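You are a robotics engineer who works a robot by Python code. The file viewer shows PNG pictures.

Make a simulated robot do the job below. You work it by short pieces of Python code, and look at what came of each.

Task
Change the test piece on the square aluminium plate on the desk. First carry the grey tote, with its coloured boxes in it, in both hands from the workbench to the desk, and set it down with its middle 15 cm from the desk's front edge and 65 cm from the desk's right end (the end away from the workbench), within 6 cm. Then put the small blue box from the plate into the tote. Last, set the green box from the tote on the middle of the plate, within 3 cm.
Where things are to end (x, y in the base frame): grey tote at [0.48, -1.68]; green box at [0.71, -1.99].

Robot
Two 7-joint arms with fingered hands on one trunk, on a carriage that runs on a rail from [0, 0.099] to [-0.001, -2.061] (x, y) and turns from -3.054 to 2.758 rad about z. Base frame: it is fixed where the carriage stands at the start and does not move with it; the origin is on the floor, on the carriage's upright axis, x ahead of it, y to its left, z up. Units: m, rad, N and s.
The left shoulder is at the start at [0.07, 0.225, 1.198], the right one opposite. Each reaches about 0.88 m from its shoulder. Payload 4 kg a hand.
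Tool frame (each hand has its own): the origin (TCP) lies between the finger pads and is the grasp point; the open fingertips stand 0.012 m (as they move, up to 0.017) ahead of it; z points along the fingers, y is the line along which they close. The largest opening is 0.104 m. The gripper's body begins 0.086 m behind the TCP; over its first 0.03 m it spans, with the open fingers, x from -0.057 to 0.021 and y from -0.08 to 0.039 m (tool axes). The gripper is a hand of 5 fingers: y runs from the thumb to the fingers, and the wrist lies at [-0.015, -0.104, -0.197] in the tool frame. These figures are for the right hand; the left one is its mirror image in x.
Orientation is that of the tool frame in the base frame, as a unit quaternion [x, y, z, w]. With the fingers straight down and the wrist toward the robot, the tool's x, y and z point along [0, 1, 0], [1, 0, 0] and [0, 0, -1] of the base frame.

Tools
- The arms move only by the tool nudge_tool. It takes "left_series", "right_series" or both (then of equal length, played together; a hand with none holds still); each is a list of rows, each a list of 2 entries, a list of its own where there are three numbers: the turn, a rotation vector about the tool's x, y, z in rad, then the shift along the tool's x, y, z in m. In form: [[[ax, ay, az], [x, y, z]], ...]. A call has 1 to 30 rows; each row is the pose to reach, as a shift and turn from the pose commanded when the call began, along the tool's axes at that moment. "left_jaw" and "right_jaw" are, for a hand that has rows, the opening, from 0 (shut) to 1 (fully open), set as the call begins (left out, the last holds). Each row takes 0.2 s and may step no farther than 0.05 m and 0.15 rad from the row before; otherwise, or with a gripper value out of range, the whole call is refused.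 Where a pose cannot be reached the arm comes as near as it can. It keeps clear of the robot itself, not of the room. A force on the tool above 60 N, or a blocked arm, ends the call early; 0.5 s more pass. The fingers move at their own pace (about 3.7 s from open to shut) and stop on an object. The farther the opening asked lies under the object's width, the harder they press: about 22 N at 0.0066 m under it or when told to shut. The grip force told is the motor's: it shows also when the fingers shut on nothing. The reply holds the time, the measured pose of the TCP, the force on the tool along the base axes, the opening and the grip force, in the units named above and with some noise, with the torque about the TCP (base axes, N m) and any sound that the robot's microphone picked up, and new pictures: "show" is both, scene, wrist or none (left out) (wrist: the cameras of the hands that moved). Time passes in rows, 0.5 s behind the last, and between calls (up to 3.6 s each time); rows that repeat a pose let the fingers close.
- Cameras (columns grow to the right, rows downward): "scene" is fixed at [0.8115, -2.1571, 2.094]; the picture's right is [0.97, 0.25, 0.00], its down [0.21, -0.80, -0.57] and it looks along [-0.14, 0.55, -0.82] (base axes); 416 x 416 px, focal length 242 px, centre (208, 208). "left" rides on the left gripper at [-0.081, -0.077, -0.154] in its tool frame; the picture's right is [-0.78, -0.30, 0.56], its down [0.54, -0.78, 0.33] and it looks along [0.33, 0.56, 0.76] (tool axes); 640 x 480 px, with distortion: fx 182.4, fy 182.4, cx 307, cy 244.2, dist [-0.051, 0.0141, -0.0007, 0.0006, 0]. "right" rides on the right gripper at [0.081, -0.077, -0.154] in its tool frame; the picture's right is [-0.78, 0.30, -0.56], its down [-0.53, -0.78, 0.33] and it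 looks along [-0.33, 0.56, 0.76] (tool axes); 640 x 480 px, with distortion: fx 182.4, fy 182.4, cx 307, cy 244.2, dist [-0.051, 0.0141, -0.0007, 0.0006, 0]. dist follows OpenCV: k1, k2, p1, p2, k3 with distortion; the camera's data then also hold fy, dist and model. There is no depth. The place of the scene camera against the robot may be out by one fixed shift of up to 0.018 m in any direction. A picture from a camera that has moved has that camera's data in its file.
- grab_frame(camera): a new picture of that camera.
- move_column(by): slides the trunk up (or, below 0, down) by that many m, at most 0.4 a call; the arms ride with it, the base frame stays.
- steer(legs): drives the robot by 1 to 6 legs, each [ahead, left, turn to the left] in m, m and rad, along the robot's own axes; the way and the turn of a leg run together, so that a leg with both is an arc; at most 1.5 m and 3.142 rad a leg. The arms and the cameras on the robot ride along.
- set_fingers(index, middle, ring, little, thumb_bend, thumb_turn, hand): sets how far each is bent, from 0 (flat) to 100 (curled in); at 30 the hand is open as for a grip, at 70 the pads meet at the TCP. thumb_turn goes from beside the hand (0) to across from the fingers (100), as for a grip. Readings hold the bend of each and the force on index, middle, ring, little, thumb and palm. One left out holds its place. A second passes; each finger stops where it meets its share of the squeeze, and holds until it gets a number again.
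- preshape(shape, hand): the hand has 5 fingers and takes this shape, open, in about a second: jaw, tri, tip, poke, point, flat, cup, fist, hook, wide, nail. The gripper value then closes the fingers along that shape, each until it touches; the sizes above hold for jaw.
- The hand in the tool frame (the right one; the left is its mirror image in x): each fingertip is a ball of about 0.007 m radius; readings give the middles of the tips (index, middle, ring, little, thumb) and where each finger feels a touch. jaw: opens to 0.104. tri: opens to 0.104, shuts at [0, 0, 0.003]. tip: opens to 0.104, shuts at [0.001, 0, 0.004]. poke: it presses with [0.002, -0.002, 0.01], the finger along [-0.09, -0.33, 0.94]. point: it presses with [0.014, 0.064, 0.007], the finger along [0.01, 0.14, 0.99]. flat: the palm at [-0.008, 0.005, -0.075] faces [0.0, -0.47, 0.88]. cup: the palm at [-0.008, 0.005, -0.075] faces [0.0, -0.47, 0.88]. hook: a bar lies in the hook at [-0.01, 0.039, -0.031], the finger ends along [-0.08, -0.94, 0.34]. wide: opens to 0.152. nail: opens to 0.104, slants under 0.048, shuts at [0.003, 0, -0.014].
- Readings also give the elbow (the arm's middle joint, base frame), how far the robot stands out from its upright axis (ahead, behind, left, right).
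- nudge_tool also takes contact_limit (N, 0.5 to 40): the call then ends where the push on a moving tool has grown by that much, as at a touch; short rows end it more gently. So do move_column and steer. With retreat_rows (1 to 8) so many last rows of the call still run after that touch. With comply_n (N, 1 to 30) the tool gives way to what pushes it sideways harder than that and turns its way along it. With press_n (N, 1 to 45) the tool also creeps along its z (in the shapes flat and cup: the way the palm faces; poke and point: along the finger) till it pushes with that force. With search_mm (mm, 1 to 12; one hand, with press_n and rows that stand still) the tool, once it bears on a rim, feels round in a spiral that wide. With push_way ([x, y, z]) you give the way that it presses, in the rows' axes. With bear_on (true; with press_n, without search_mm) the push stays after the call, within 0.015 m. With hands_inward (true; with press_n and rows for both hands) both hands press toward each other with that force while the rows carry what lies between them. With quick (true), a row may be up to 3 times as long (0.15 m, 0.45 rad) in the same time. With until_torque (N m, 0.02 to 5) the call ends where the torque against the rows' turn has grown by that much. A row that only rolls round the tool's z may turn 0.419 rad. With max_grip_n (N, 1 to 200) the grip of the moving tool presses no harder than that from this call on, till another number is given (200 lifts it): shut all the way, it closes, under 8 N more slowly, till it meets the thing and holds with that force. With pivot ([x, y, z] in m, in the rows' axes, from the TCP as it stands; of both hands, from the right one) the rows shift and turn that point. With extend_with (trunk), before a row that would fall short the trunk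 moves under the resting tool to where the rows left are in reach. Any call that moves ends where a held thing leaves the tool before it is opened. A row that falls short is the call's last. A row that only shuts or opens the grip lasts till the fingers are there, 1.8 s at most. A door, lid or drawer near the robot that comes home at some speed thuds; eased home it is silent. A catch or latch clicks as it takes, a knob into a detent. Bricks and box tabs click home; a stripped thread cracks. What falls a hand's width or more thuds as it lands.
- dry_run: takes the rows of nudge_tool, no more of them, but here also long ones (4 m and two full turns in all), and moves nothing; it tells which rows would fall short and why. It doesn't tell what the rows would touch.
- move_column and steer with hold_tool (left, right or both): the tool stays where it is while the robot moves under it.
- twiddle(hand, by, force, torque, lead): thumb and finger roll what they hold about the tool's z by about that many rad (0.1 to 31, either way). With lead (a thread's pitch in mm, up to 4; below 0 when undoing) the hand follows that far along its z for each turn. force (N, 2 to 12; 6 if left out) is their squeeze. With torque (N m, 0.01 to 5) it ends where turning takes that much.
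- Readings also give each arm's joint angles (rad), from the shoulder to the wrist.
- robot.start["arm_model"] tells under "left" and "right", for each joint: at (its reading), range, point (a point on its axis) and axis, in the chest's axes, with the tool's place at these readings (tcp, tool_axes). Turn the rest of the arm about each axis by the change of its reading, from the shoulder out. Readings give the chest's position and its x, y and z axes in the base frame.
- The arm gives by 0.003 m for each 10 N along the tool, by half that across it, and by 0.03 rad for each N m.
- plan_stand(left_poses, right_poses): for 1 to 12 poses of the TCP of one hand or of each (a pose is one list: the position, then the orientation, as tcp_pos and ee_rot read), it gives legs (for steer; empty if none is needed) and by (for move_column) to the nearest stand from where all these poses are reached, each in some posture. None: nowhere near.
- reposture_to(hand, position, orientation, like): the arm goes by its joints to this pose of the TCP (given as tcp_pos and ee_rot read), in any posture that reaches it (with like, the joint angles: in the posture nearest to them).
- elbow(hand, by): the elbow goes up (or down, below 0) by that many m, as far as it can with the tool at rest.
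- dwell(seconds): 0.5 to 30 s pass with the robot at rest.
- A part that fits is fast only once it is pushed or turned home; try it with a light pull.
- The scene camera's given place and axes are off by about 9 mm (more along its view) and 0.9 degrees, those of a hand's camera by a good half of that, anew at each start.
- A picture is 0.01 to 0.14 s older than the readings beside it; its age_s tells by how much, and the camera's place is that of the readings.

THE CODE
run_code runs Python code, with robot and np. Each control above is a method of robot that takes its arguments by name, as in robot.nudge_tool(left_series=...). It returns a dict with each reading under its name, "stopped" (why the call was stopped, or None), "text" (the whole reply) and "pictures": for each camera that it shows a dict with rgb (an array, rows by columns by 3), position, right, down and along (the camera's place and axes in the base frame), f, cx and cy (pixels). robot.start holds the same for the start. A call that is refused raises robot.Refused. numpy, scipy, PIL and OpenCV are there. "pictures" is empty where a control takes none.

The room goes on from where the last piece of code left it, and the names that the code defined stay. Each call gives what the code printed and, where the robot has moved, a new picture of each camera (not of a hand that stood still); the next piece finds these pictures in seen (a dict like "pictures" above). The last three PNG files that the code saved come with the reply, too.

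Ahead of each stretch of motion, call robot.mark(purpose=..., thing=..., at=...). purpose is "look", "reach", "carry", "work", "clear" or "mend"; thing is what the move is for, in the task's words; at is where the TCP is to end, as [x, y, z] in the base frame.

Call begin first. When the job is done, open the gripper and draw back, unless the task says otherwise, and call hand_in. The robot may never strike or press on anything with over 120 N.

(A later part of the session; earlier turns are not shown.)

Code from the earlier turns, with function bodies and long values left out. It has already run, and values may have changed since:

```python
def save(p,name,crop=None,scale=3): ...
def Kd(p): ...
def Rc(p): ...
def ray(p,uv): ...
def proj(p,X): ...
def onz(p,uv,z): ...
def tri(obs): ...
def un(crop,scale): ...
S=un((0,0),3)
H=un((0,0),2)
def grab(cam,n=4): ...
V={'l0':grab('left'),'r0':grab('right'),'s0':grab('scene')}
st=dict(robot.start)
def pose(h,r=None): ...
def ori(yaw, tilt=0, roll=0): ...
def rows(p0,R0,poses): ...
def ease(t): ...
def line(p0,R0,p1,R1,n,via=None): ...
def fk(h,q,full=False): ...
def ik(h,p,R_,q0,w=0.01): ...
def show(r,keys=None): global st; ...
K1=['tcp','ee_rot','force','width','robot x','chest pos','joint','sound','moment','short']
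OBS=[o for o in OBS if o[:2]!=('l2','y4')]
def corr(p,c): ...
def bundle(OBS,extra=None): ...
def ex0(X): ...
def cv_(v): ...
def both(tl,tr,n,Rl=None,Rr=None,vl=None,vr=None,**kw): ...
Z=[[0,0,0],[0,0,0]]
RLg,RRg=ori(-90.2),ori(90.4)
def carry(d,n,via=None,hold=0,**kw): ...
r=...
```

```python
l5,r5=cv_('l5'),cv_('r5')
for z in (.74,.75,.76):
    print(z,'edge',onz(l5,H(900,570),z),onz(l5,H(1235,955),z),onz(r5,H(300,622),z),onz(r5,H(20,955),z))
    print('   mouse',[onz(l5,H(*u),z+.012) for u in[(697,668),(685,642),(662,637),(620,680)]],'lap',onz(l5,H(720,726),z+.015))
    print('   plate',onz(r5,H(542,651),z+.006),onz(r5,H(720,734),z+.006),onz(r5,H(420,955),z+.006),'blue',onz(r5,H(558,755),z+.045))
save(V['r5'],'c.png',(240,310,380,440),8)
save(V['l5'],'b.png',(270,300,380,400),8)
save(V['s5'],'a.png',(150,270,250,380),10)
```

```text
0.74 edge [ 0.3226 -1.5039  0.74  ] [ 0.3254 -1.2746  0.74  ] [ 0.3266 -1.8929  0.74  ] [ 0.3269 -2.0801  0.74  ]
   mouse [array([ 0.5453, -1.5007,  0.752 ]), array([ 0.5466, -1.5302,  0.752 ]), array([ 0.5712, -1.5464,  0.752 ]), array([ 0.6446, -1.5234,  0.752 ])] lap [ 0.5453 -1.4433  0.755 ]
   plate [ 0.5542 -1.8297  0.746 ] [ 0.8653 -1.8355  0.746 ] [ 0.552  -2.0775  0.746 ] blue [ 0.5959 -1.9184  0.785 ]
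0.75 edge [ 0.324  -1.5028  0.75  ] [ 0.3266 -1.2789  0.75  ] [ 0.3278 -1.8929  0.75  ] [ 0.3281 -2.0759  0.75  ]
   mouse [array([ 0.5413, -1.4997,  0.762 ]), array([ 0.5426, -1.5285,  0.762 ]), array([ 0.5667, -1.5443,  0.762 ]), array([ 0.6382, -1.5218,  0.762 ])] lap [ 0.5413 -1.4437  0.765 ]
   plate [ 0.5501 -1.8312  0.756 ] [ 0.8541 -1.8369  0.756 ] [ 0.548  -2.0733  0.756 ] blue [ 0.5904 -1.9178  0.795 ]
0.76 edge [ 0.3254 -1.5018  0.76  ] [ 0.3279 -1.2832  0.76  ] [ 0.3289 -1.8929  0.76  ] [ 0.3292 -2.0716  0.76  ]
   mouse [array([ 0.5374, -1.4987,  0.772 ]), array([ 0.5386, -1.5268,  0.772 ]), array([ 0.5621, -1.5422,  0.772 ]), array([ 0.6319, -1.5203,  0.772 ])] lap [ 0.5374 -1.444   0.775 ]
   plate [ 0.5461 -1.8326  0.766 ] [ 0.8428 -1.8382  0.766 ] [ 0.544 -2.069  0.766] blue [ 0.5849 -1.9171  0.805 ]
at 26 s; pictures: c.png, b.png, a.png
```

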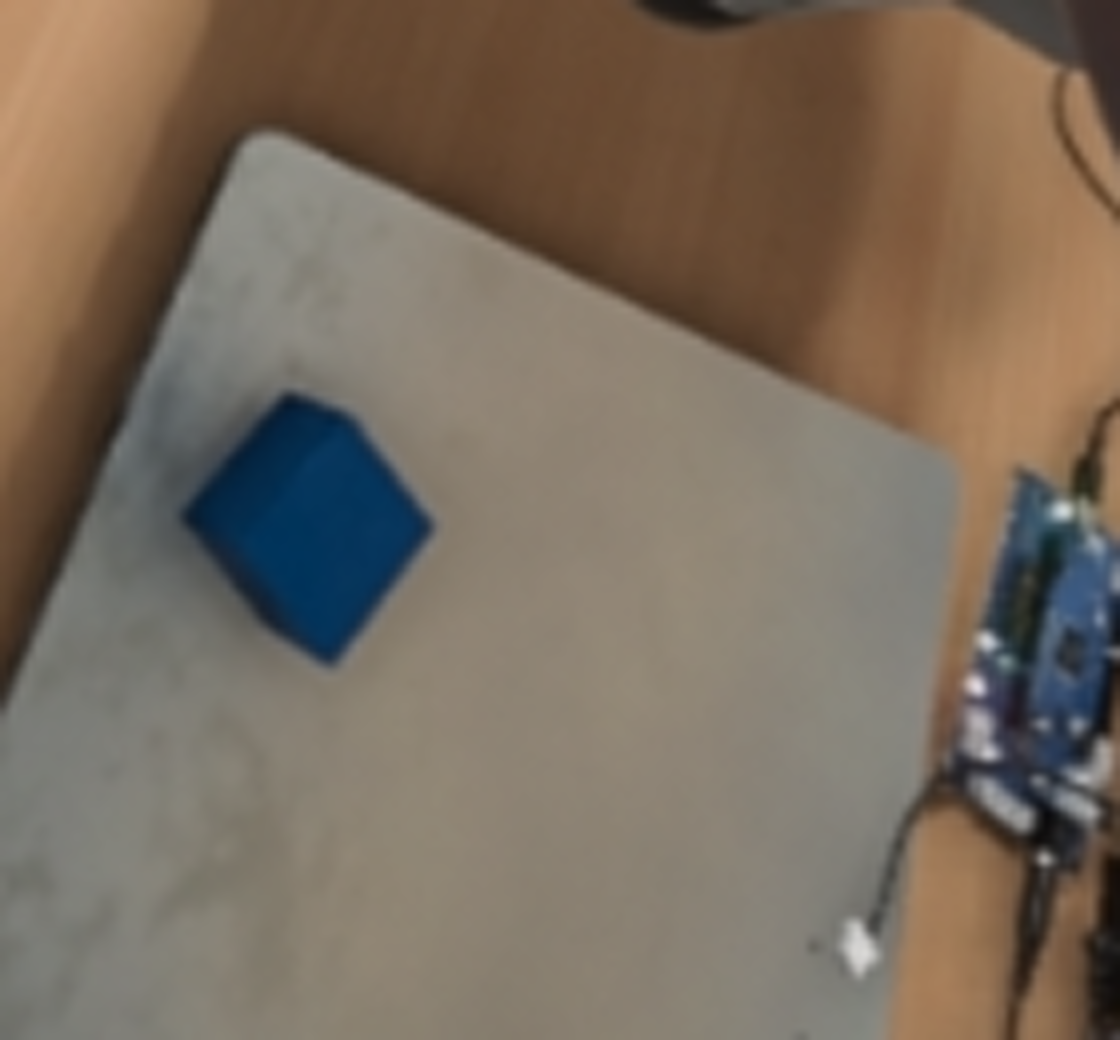

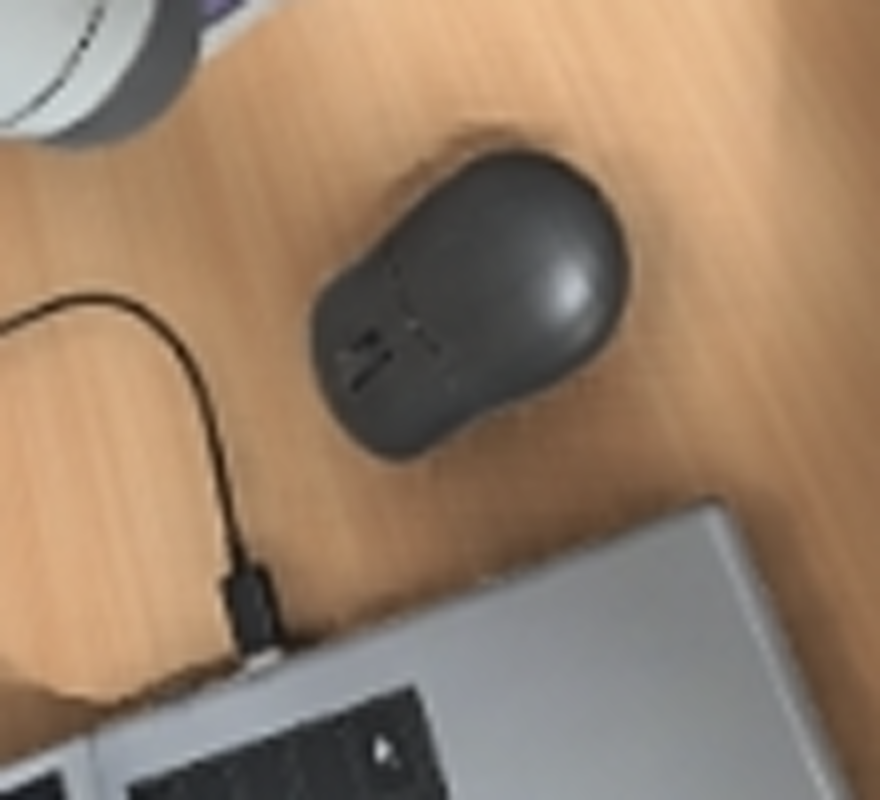

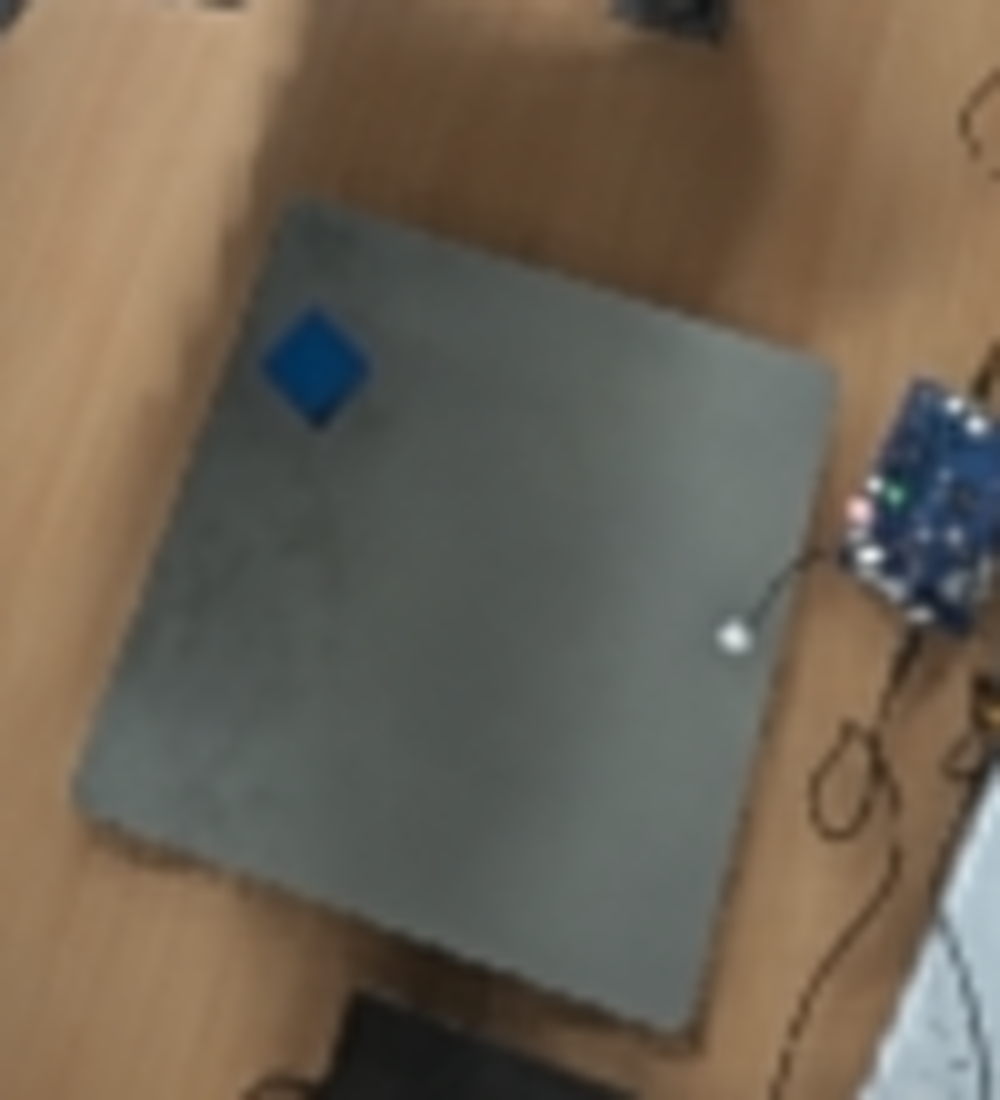

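```python
RLg,RRg=ori(-90.75),ori(89.75)
robot.mark(purpose='carry',thing='grey tote',at=[0.448,-1.825,0.79])
r=carry([-0.013,-0.012,-0.195],12,via=[[-0.013,-0.012,-0.10]]);show(r,K1)
V['l6']=grab('left');V['r6']=grab('right');st6=dict(st)
save(V['l6'],'b.png',(150,140,450,440),4)
save(V['r6'],'c.png',(200,180,500,480),4)
```

```text
stopped: None
   left_tcp_pos [0.4506, -1.5479, 0.8239]
   left_ee_rot [1.0, -0.007, 0.001, 0.001]
   left_wrist_force [-0.7, 1.2, -4.1]
   left_moment [-0.15, 0.05, -0.13]
   left_gripper_width 0.0065
   left_finger_force 21.6
   left_finger forces [8.8, 4.3, 2.0, 3.0, 30.0, 0.1]
   left_joint angles [0.963, 0.885, -1.332, 1.836, 1.604, -0.946, -0.817]
   right_tcp_pos [0.4473, -1.8257, 0.8262]
   right_ee_rot [0.001, 1.0, 0.008, 0.0]
   right_wrist_force [1.1, -1.6, -2.3]
   right_moment [0.25, 0.0, -0.02]
   right_gripper_width 0.0033
   right_finger_force 21.8
   right_finger forces [14.3, 1.9, 0.4, 2.7, 27.5, 0.0]
   right_joint angles [0.885, 0.925, -1.225, 1.831, 1.637, -0.997, -0.901]
   left joints allow a turn about the tool's z of [2.793, -2.269]
   right joints allow a turn about the tool's z of [2.269, -2.793]
   robot x, y, heading [-0.002, -1.6726, -0.015]
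   chest position [-0.0004, -1.6698, 1.198]
at 29 s; pictures: scene, right, left, b.png, c.png
```

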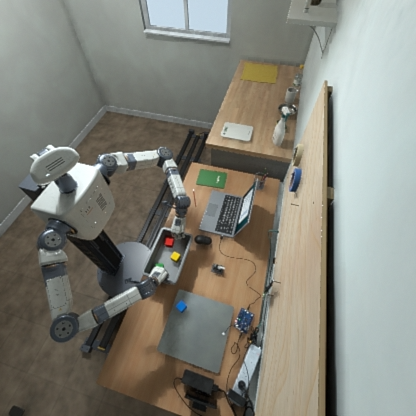

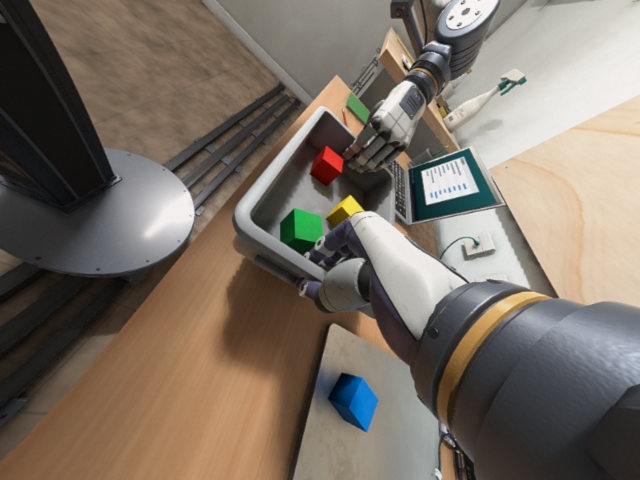

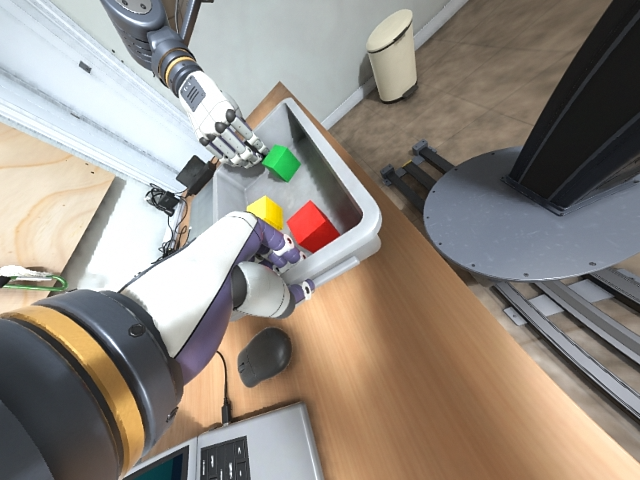

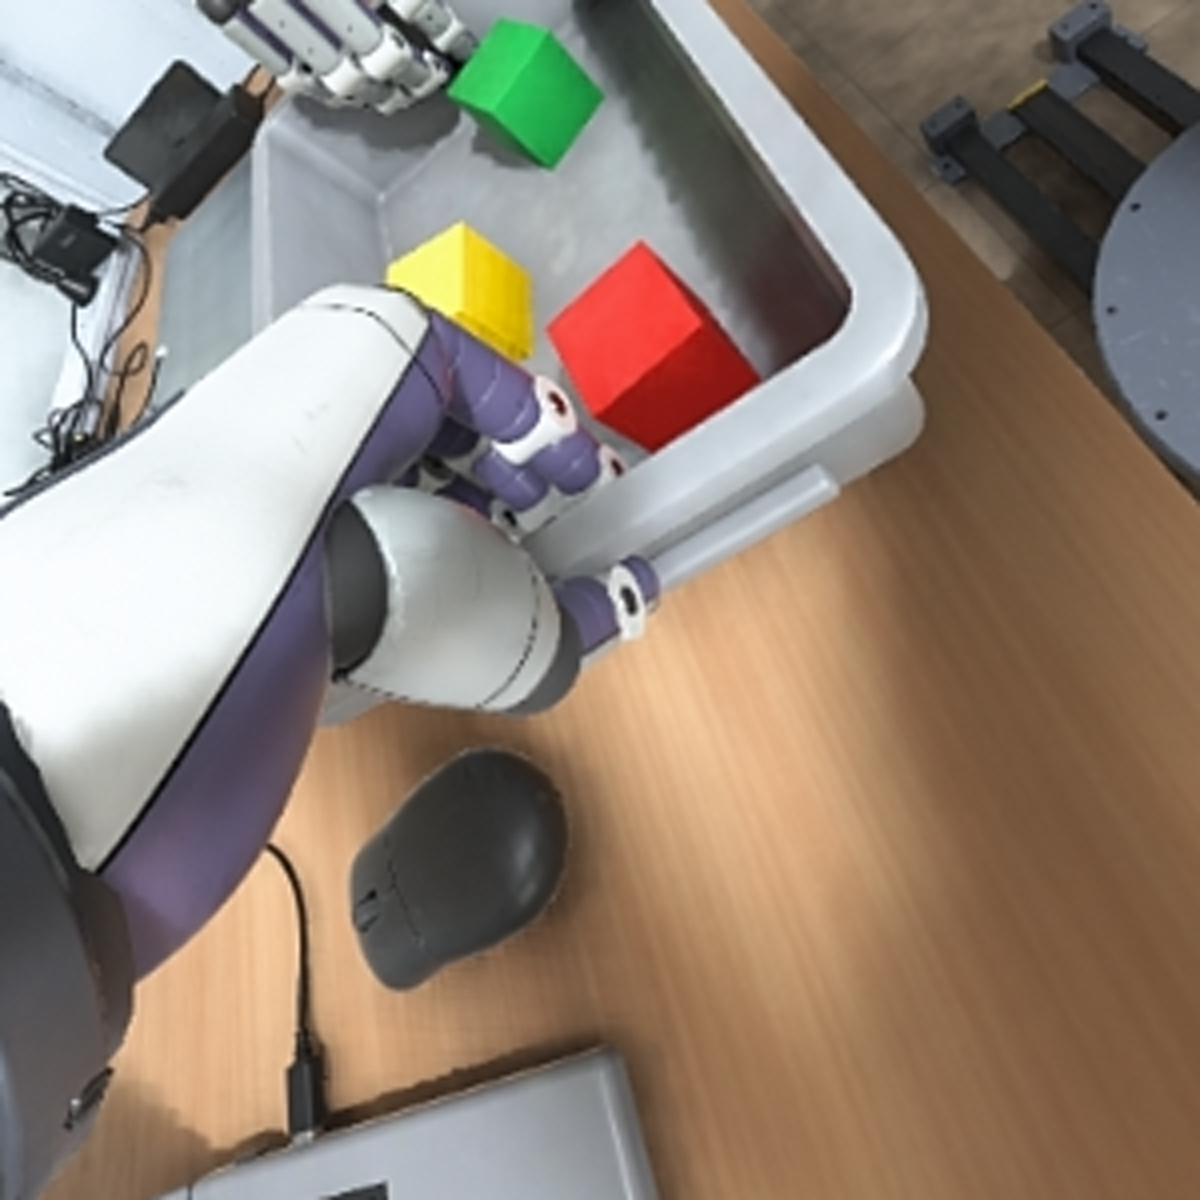

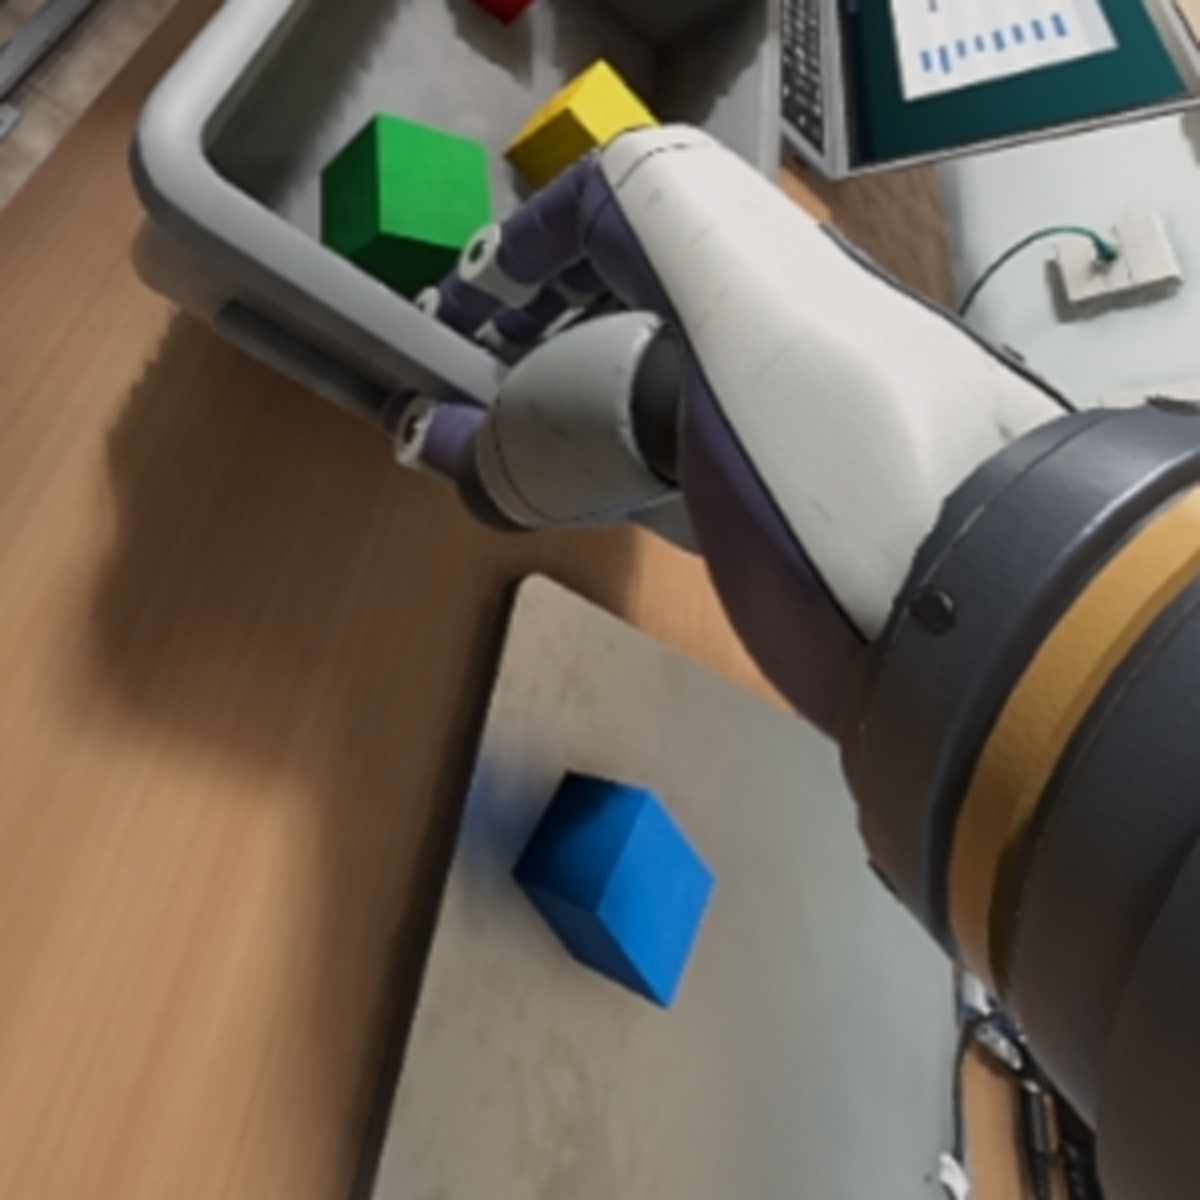

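```python
l6,r6=cv_('l6'),cv_('r6')
A5=un((240,310),8);A6=un((200,180),4);B6=un((150,140),4);B5=un((270,300),8)
pp=[('pA',(258,128),(530,573)),('b1',(348,415),(645,789)),('b2',(436,525),(716,880)),('b3',(331,668),(667,1010)),('b4',(245,545),(597,911)),('b1b',(288,391),(567,770)),('b4b',(181,515),(512,874))]
for n,u,v in pp: print(n,*tri([(r5,A5(*u)),(r6,A6(*v))]))
print('lap',tri([(l5,B5(718,500)),(l6,B6(612,1047))]),'usb',tri([(l5,B5(240,560)),(l6,B6(305,1040))]))
for z in(.755,.765,.775):print('mouse',[onz(l6,B6(*u),z) for u in[(568,830),(555,780),(520,752),(480,746),(430,775)]])
```

```text
pA [ 0.5585 -1.8292  0.7427] [0.0003, 0.0003]
b1 [ 0.5974 -1.8896  0.7788] [0.0002, 0.0002]
b2 [ 0.6295 -1.907   0.785 ] [0.0006, 0.0006]
b3 [ 0.6123 -1.9427  0.7837] [0.0006, 0.0006]
b4 [ 0.5798 -1.9245  0.7814] [0.0007, 0.0007]
b1b [ 0.5972 -1.8894  0.741 ] [0.0003, 0.0003]
b4b [ 0.5778 -1.9252  0.7437] [0.0003, 0.0003]
lap (array([ 0.5519, -1.4443,  0.7393]), [0.0001, 0.0001]) usb (array([ 0.7066, -1.4748,  0.739 ]), [0.0017, 0.0017])
mouse [array([ 0.5358, -1.5054,  0.755 ]), array([ 0.536 , -1.5218,  0.755 ]), array([ 0.5483, -1.536 ,  0.755 ]), array([ 0.5664, -1.545 ,  0.755 ]), array([ 0.5946, -1.5445,  0.755 ])]
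mouse [array([ 0.528 , -1.5038,  0.765 ]), array([ 0.5282, -1.5194,  0.765 ]), array([ 0.54 , -1.533,  0.765]), array([ 0.5572, -1.5416,  0.765 ]), array([ 0.5841, -1.5411,  0.765 ])]
mouse [array([ 0.5202, -1.5022,  0.775 ]), array([ 0.5204, -1.5171,  0.775 ]), array([ 0.5316, -1.53  ,  0.775 ]), array([ 0.548 , -1.5382,  0.775 ]), array([ 0.5736, -1.5377,  0.775 ])]
at 29 s; pictures: none, as the robot has not moved
```

```python
dz=np.r_[np.arange(1,9)*0.005,0.04+np.arange(1,13)*0.002]
rw=[[[0,0,0],[0,0,float(d)]] for d in dz]
robot.mark(purpose='carry',thing='grey tote',at=[0.448,-1.825,0.773])
r=robot.nudge_tool(left_series=rw,right_series=rw,contact_limit=4);show(r,K1)
```

```text
stopped: stopped in row 14 (left hand): the force on the tool changed by as much as was asked; the commanded pose now lies on the row's line, as far along as the tool got
   left_tcp_pos [0.4509, -1.5483, 0.7785]
   left_ee_rot [1.0, -0.007, 0.0, 0.0]
   left_wrist_force [-0.1, 1.7, -0.9]
   left_moment [-0.18, 0.06, -0.1]
   left_gripper_width 0.0065
   left_finger_force 21.8
   left_finger forces [8.6, 4.1, 1.9, 2.8, 31.8, 0.0]
   left_joint angles [0.908, 0.846, -1.37, 1.749, 1.592, -0.88, -0.894]
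   right_tcp_pos [0.4458, -1.8251, 0.7792]
   right_ee_rot [-0.001, 1.0, 0.008, -0.002]
   right_wrist_force [-0.8, -2.3, -1.2]
   right_moment [0.28, 0.06, 0.09]
   right_gripper_width 0.0032
   right_finger_force 22.0
   right_finger forces [11.2, 2.8, 1.8, 3.0, 28.1, 0.0]
   right_joint angles [0.813, 0.883, -1.244, 1.745, 1.614, -0.942, -0.979]
   left joints allow a turn about the tool's z of [2.793, -2.443]
   right joints allow a turn about the tool's z of [2.443, -2.618]
   robot x, y, heading [-0.002, -1.6726, -0.015]
   chest position [-0.0004, -1.6698, 1.198]
at 33 s; pictures: scene, right, left
```

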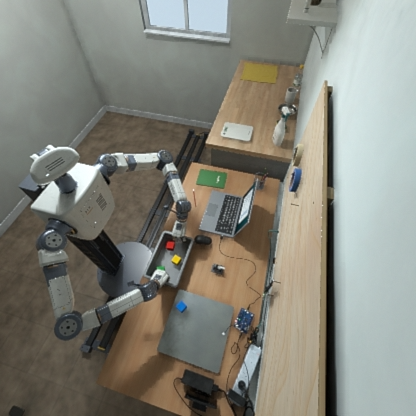

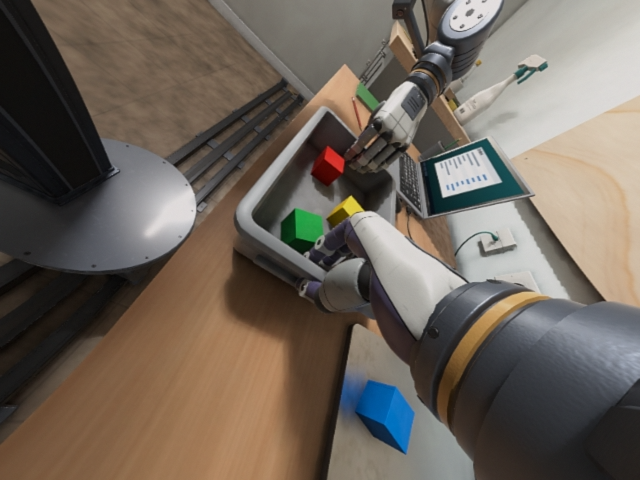

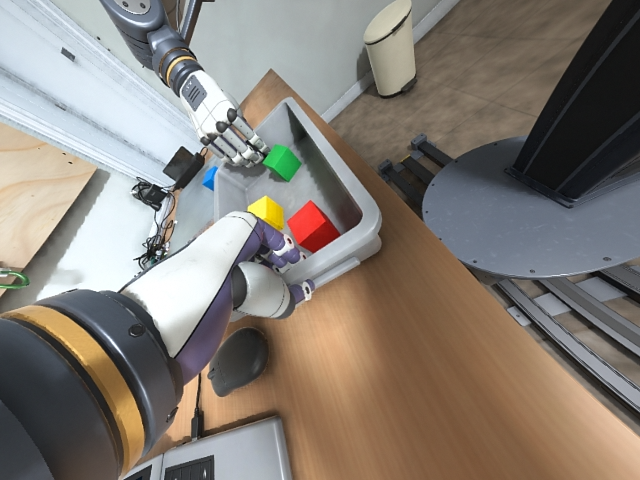

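```python
V['l7']=grab('left');V['r7']=grab('right')
robot.mark(purpose='clear',thing='grey tote',at=[0.446,-1.828,0.84])
d1=[[0,0,0],[0,0,0.001]]
r=robot.nudge_tool(left_series=[d1]*4,right_series=[d1]*4,left_jaw=0.38,right_jaw=0.38);show(r,['tcp','force','width'])
if r['stopped'] is None and min(r['left_gripper_width'],r['right_gripper_width'])>0.03:
    pL,RL=pose('left');pR,RR=pose('right')
    def up(p,R_,dy): return [(p+[0,dy*min(1,z/.02),z],R_) for z in(0.008,0.022,0.04,0.06)]
    a=up(pL,RL,.003);b=up(pR,RR,-.003)
    a+=line(*a[-1],[0.42,-1.39,0.95],ori(-80),10,via=[pL+[0,0.01,0.14]])
    b+=line(*b[-1],[0.600,-1.917,0.85],ori(62.5),10,via=[pR+[0.02,-0.02,0.11]])
    ra,rb=rows(pL,RL,a),rows(pR,RR,b)
    t=robot.dry_run(left_series=ra,right_series=rb)['text'];print(t)
    if t.startswith('every'):
        robot.mark(purpose='reach',thing='blue box',at=[0.605,-1.916,0.767])
        r=robot.nudge_tool(left_series=ra,right_series=rb);show(r,K1)
        r=robot.preshape(shape='tri',hand='right');show(r,['right'])
V['l8']=grab('left');V['r8']=grab('right');V['s8']=grab('scene');st8=dict(st)
save(V['s8'],'a.png',(120,210,250,380),7)
save(V['l8'],'b.png',(200,60,440,300),5)
save(V['r8'],'c.png',(130,60,430,360),4)
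```

```text
stopped: None
   left_tcp_pos [0.4518, -1.5478, 0.777]
   left_wrist_force [-0.7, 0.5, -0.7]
   left_mean force [0.21, 0.16, 0.66]
   left_gripper_width 0.0407
   left_finger_force 0.0
   left_finger forces [0.1, 0.0, 0.1, 0.0, 0.0, 0.0]
   right_tcp_pos [0.4462, -1.8242, 0.7793]
   right_wrist_force [0.9, -0.6, 0.7]
   right_mean force [0.26, -0.47, 0.09]
   right_gripper_width 0.0404
   right_finger_force 0.1
   right_finger forces [0.1, 0.0, 0.1, 0.1, 0.0, 0.0]
every row is in reach
left fingertips at the last pose, as now bent (base frame): [[0.418, -1.418, 0.946], [0.436, -1.413, 0.946], [0.452, -1.412, 0.949], [0.467, -1.411, 0.963], [0.415, -1.361, 0.948]]
right fingertips at the last pose, as now bent (base frame): [[0.608, -1.89, 0.846], [0.622, -1.899, 0.846], [0.637, -1.906, 0.85], [0.652, -1.911, 0.862], [0.588, -1.942, 0.847]]
stopped: None
   left_tcp_pos [0.42, -1.3909, 0.9502]
   left_ee_rot [0.996, 0.086, 0.002, 0.004]
   left_wrist_force [-0.1, 0.9, 0.2]
   left_moment [0.01, -0.02, -0.03]
   left_gripper_width 0.0393
   left_finger_force 0.1
   left_finger forces [0.1, 0.1, 0.0, 0.1, 0.0, 0.0]
   left_joint angles [1.037, 1.403, -1.154, 2.025, 1.953, -1.068, -0.929]
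   right_tcp_pos [0.6016, -1.9172, 0.8492]
   right_ee_rot [0.239, 0.971, -0.001, 0.0]
   right_wrist_force [0.6, -0.4, -0.3]
   right_moment [0.05, -0.01, 0.01]
   right_gripper_width 0.0408
   right_finger_force 0.0
   right_finger forces [0.1, 0.0, 0.0, 0.0, 0.1, 0.1]
   right_joint angles [0.993, 0.84, -1.117, 1.379, 1.637, -1.004, -0.778]
   left joints allow a turn about the tool's z of [2.618, -3.142]
   right joints allow a turn about the tool's z of [3.665, -2.094]
   robot x, y, heading [-0.002, -1.6727, -0.015]
   chest position [0.0005, -1.6704, 1.2]
stopped: None
   right_tcp_pos [0.6016, -1.9169, 0.8492]
   right_ee_rot [0.239, 0.971, -0.001, 0.0]
   right_wrist_force [0.4, -0.1, -0.3]
   right_moment [0.02, 0.0, 0.01]
   right_gripper_width 0.0968
   right_finger_force 0.0
   right_shape tri
   right_bend [32.0, 30.0, 93.0, 93.0, 34.0, 98.0]
   right_finger forces [0.1, 0.0, 0.1, 0.0, 0.0, 0.0]
   right_fingertips [[0.0089, 0.0548, 0.004], [-0.0088, 0.0581, 0.0045], [-0.0252, -0.0067, -0.0518], [-0.0369, -0.0095, -0.0578], [0.0001, -0.0597, 0.0015]]
   right_joint angles [0.993, 0.84, -1.117, 1.381, 1.637, -1.002, -0.777]
   right_elbow [0.2705, -2.1389, 1.0773]
at 45 s; pictures: scene, right, left, a.png, b.png, c.png
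```

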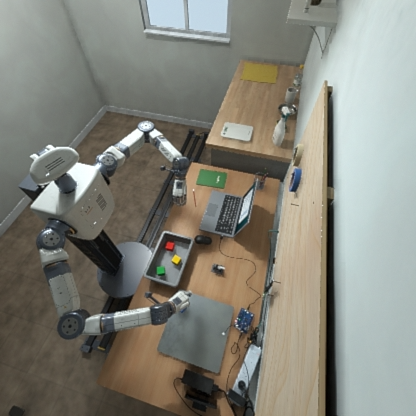

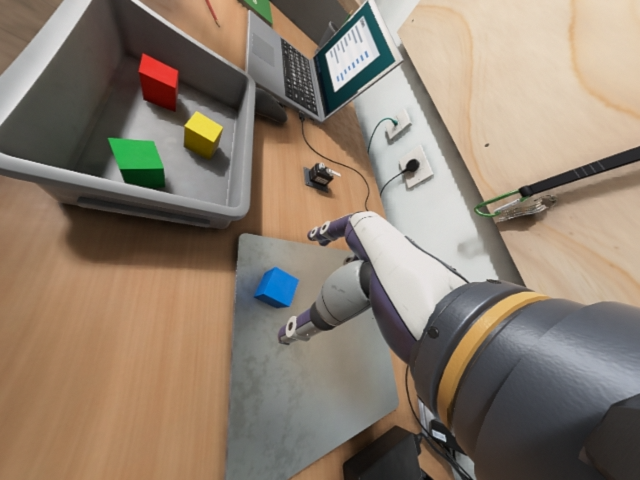

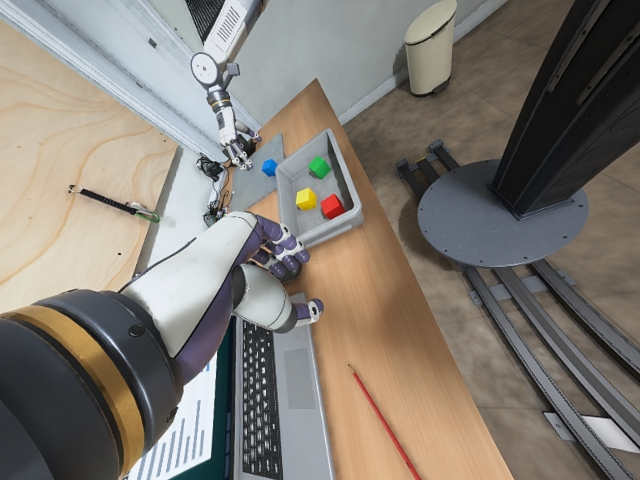

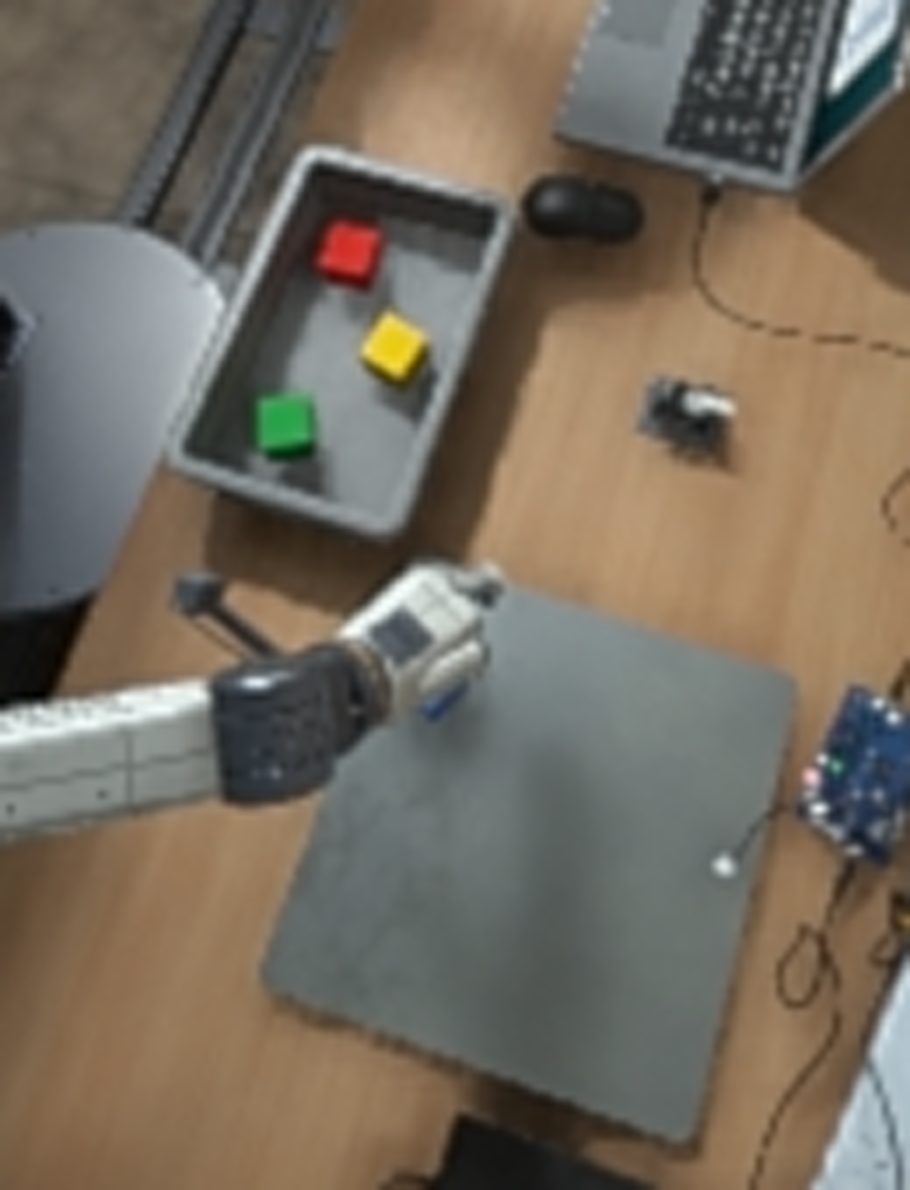

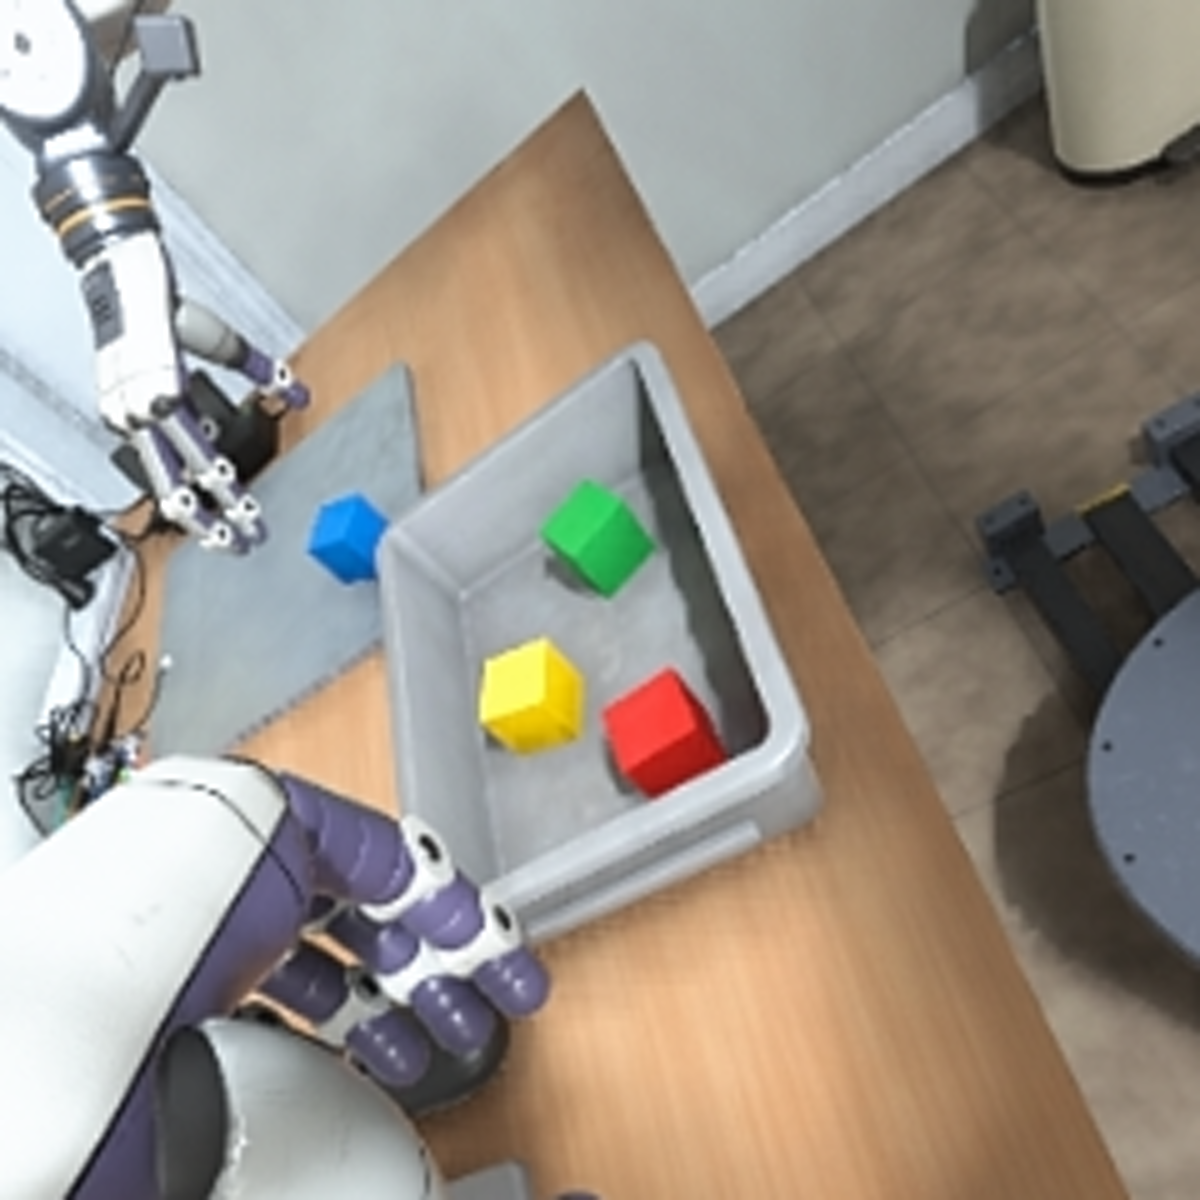

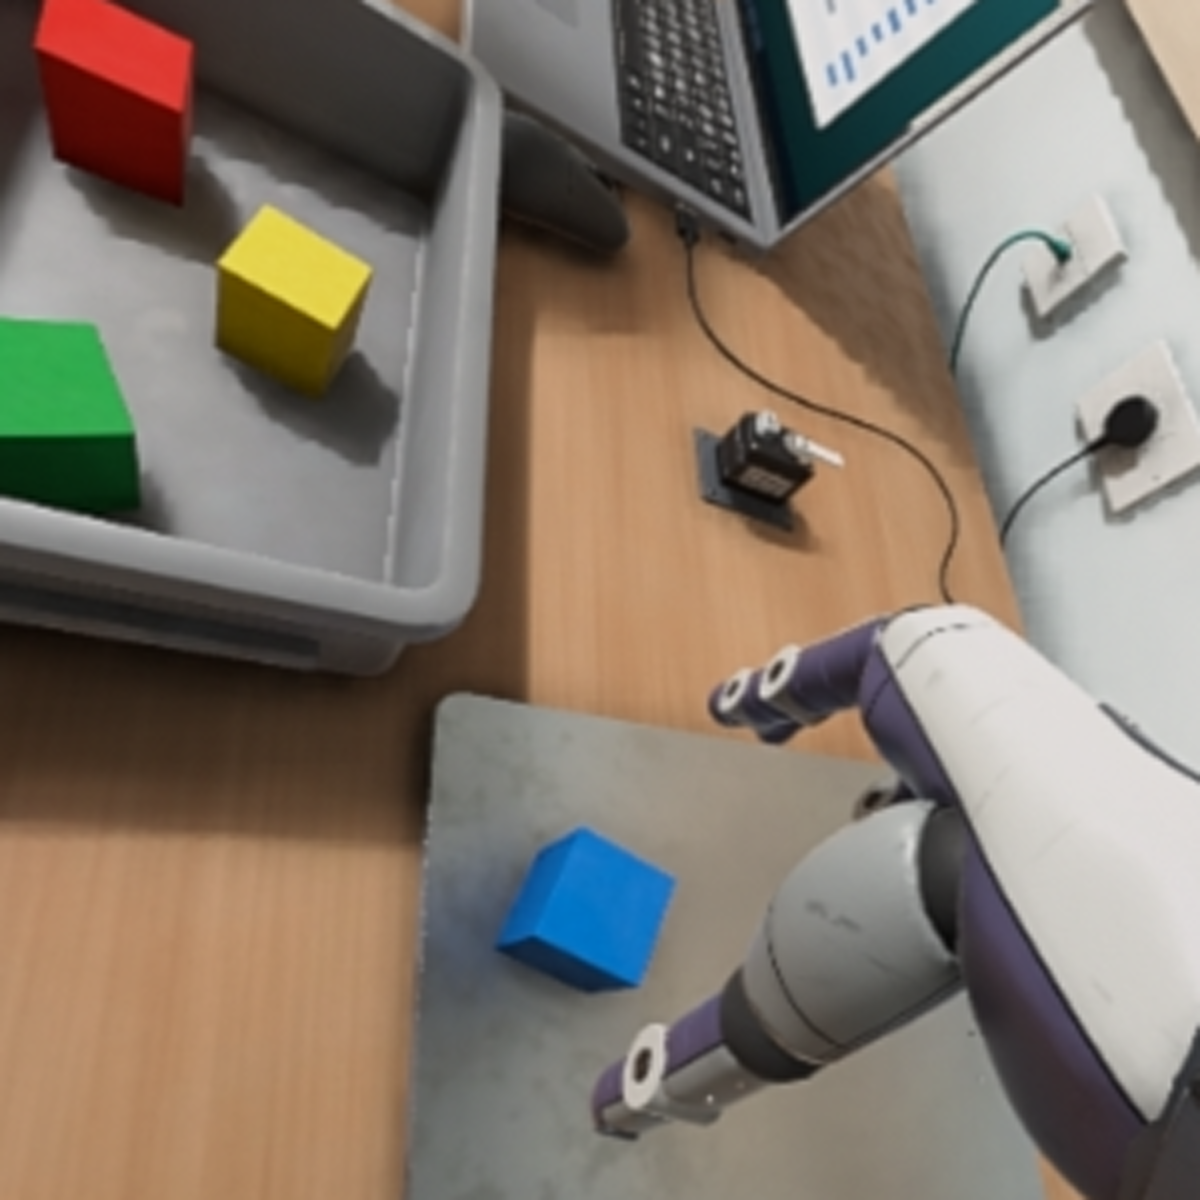

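```python
A8=un((130,60),4);B8=un((200,60),5);S8=un((120,210),7);S5=un((150,270),10)
O2=[]
for n,u,v in pp: O2+=[('r5',n,A5(*u)),('r6',n,A6(*v))]
for n,u in [('b1',(581,826)),('b2',(677,878)),('b3',(639,987)),('b4',(534,932)),('b4b',(496,948)),('pA',(443,697)),('G1',(134,431)),('G4',(93,323)),('Y1',(374,270)),('Y2',(333,328)),('Y3',(218,264)),('Y4',(266,205)),('R1',(181,111)),('R2',(35,46)),('R4',(193,42)),('TFR',(435,586)),('TFL',(472,72))]:
    O2.append(('r8',n,A8(*u)))
for n,u in [('b2',(306,549)),('b4',(355,492)),('G1',(541,533)),('G2',(586,479)),('G3',(625,503)),('G4',(579,562)),('Y1',(480,720)),('Y2',(486,661)),('Y3',(546,636)),('Y4',(546,696)),('R1',(602,716)),('R2',(669,667)),('R3',(698,723)),('R4',(626,773)),('TFR',(391,541)),('TNR',(633,358)),('TNL',(766,738)),('pD',(404,361)),('dNR',(583,88))]:
    O2.append(('l8',n,B8(*u)))
for n,u in [('G1',(315,443)),('G2',(262,453)),('G3',(255,400)),('G4',(307,392)),('Y1',(429,343)),('Y2',(401,381)),('Y3',(361,350)),('Y4',(390,311)),('TFR',(390,517)),('TNR',(185,451)),('TNL',(317,166)),('TFL',(497,213)),('pD',(262,988))]:
    O2.append(('s8',n,S8(*u)))
O2+=[('s8','pA',S5(290,200)),('s8','dNR',S(290,1148)),('s8','pC',S5(688,1036)),('s8','pB',S5(835,365)),('r5','pB',A5(957,465)),('r8','pC',(398,406))]
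def ex1(X):
    o=[ex0(X)]
    for grp,sg in(([a+b for a in 'GRY' for b in '1234' if a+b in X],.0005),(['b1','b2','b3','b4'],.0005),(['TFR','TFL','TNR','TNL'],.002),(['pA','pB','pC','pD','b1b','b4b'],.001)):
        z=np.array([X[k][2] for k in grp]);o.append((z-z.mean())/sg)
    return np.concatenate(o)
CAL,DV,X=bundle(OBS+O2,ex1)
print(CAL)
for k,v in X.items():
    if k[0] not in 'gryi':print(k,v)
for a_ in 'bGY':
    c=np.array([X[a_+i] for i in '1234']);e=np.roll(c,-1,0)-c
    print(a_,c.mean(0),np.linalg.norm(e,axis=1),np.degrees(np.arctan2(e[:,1],e[:,0]))%90)
print('tote',np.mean([X[k] for k in('TFR','TFL','TNR','TNL')],0),'plate',np.mean([X['p'+k] for k in 'ABCD'],0))
```

```text
big ('l2', 'iFR') [ 1.276  -0.6848]
big ('l2', 'iNR') [-1.6475  0.2537]
{'l': array([ 0.0006,  0.0041,  0.    ,  0.005 , -0.0001,  0.0035]), 'r': array([-0.0024, -0.0061, -0.0007,  0.0024, -0.0009, -0.0052]), 's': array([-0.0026, -0.0061, -0.0091, -0.0019,  0.0033,  0.0003])}
G1 [ 0.453  -1.7735  0.7795]
G2 [ 0.4182 -1.791   0.7795]
G3 [ 0.401  -1.7522  0.7796]
G4 [ 0.437  -1.7372  0.7792]
R1 [ 0.4446 -1.6274  0.7795]
R2 [ 0.405  -1.631   0.7797]
R4 [ 0.4423 -1.5881  0.7796]
TFL [ 0.5411 -1.5535  0.8056]
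TFR [ 0.5382 -1.8198  0.804 ]
TNL [ 0.3731 -1.55    0.8043]
TNR [ 0.3659 -1.815   0.8061]
Y1 [ 0.5136 -1.6679  0.7797]
Y2 [ 0.5024 -1.7053  0.7797]
Y3 [ 0.4645 -1.6951  0.7797]
Y4 [ 0.4746 -1.6571  0.7796]
b1 [ 0.5924 -1.8892  0.7865]
b1b [ 0.5943 -1.8896  0.7459]
b2 [ 0.6288 -1.9068  0.7868]
b3 [ 0.6109 -1.9423  0.7866]
b4 [ 0.576  -1.924   0.7868]
b4b [ 0.5769 -1.9249  0.7462]
dNR [ 0.3283 -2.3211  0.7372]
pA [ 0.5564 -1.8304  0.7461]
pB [ 0.8615 -1.8386  0.7461]
pC [ 0.8548 -2.1428  0.7459]
pD [ 0.5492 -2.1323  0.7454]
b [ 0.602  -1.9156  0.7867] [0.0405 0.0398 0.0394 0.0384] [64.349  63.2289 62.3231 64.7625]
G [ 0.4273 -1.7635  0.7794] [0.039  0.0424 0.039  0.0397] [26.6077 23.8216 22.6125 23.7908]
Y [ 0.4888 -1.6813  0.7797] [0.039  0.0392 0.0394 0.0406] [73.2336 75.0525 75.1977 74.479 ]
tote [ 0.4546 -1.6846  0.805 ] plate [ 0.7055 -1.9861  0.7459]
at 45 s; pictures: none, as the robot has not moved
```

```python
def rmove(segs,hold=0,check=True,**kw):
    p0,R0=pose('right');P=[];p,R_=p0,R0
    for s_ in segs:
        P+=line(p,R_,s_[0],s_[1],s_[2],s_[3] if len(s_)>3 else None);p,R_=P[-1]
    rw=rows(p0,R0,P+[P[-1]]*hold)
    if check:
        t=robot.dry_run(right_series=rw)['text']
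        assert t.startswith('every'),t
    return robot.nudge_tool(right_series=rw,**kw)
robot.mark(purpose='reach',thing='blue box',at=[0.602,-1.9155,0.771])
r=rmove([([0.6025,-1.915,0.771],ori(63.5),6)],right_jaw=0.6);show(r,['right'])
if r['stopped'] is None and np.linalg.norm(r['right_wrist_force'])<4:
    r=robot.nudge_tool(right_series=[Z]*2,right_jaw=0.2,max_grip_n=12);show(r,['right'])
V['l9']=grab('left');V['r9']=grab('right');st9=dict(st)
save(V['l9'],'b.png',(215,90,315,190),10)
save(V['r9'],'c.png',(250,200,380,340),8)
```

```text
stopped: None
   right_tcp_pos [0.6045, -1.9118, 0.7987]
   right_ee_rot [0.234, 0.972, -0.018, 0.002]
   right_wrist_force [-1.2, 5.2, 45.8]
   right_moment [-1.75, 1.19, -0.09]
   right_gripper_width 0.063
   right_finger_force 0.0
   right_shape tri
   right_bend [46.0, 46.0, 95.0, 96.0, 47.0, 99.0]
   right_finger forces [0.1, 0.1, 0.0, 0.0, 45.5, 0.1]
   right_fingertips [[0.0088, 0.0377, 0.0039], [-0.0091, 0.0386, 0.0036], [-0.0254, -0.008, -0.0558], [-0.0365, -0.0078, -0.0621], [0.0017, -0.0413, 0.0017]]
   right_touch [None, None, None, None, [0.005, -0.0469, 0.0102]]
   right_joint angles [0.958, 0.752, -1.161, 1.243, 1.618, -0.951, -0.859]
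   right_elbow [0.283, -2.1189, 1.0561]
   right joints allow a turn about the tool's z of [3.665, -1.047]
at 48 s; pictures: scene, right, left, b.png, c.png
```

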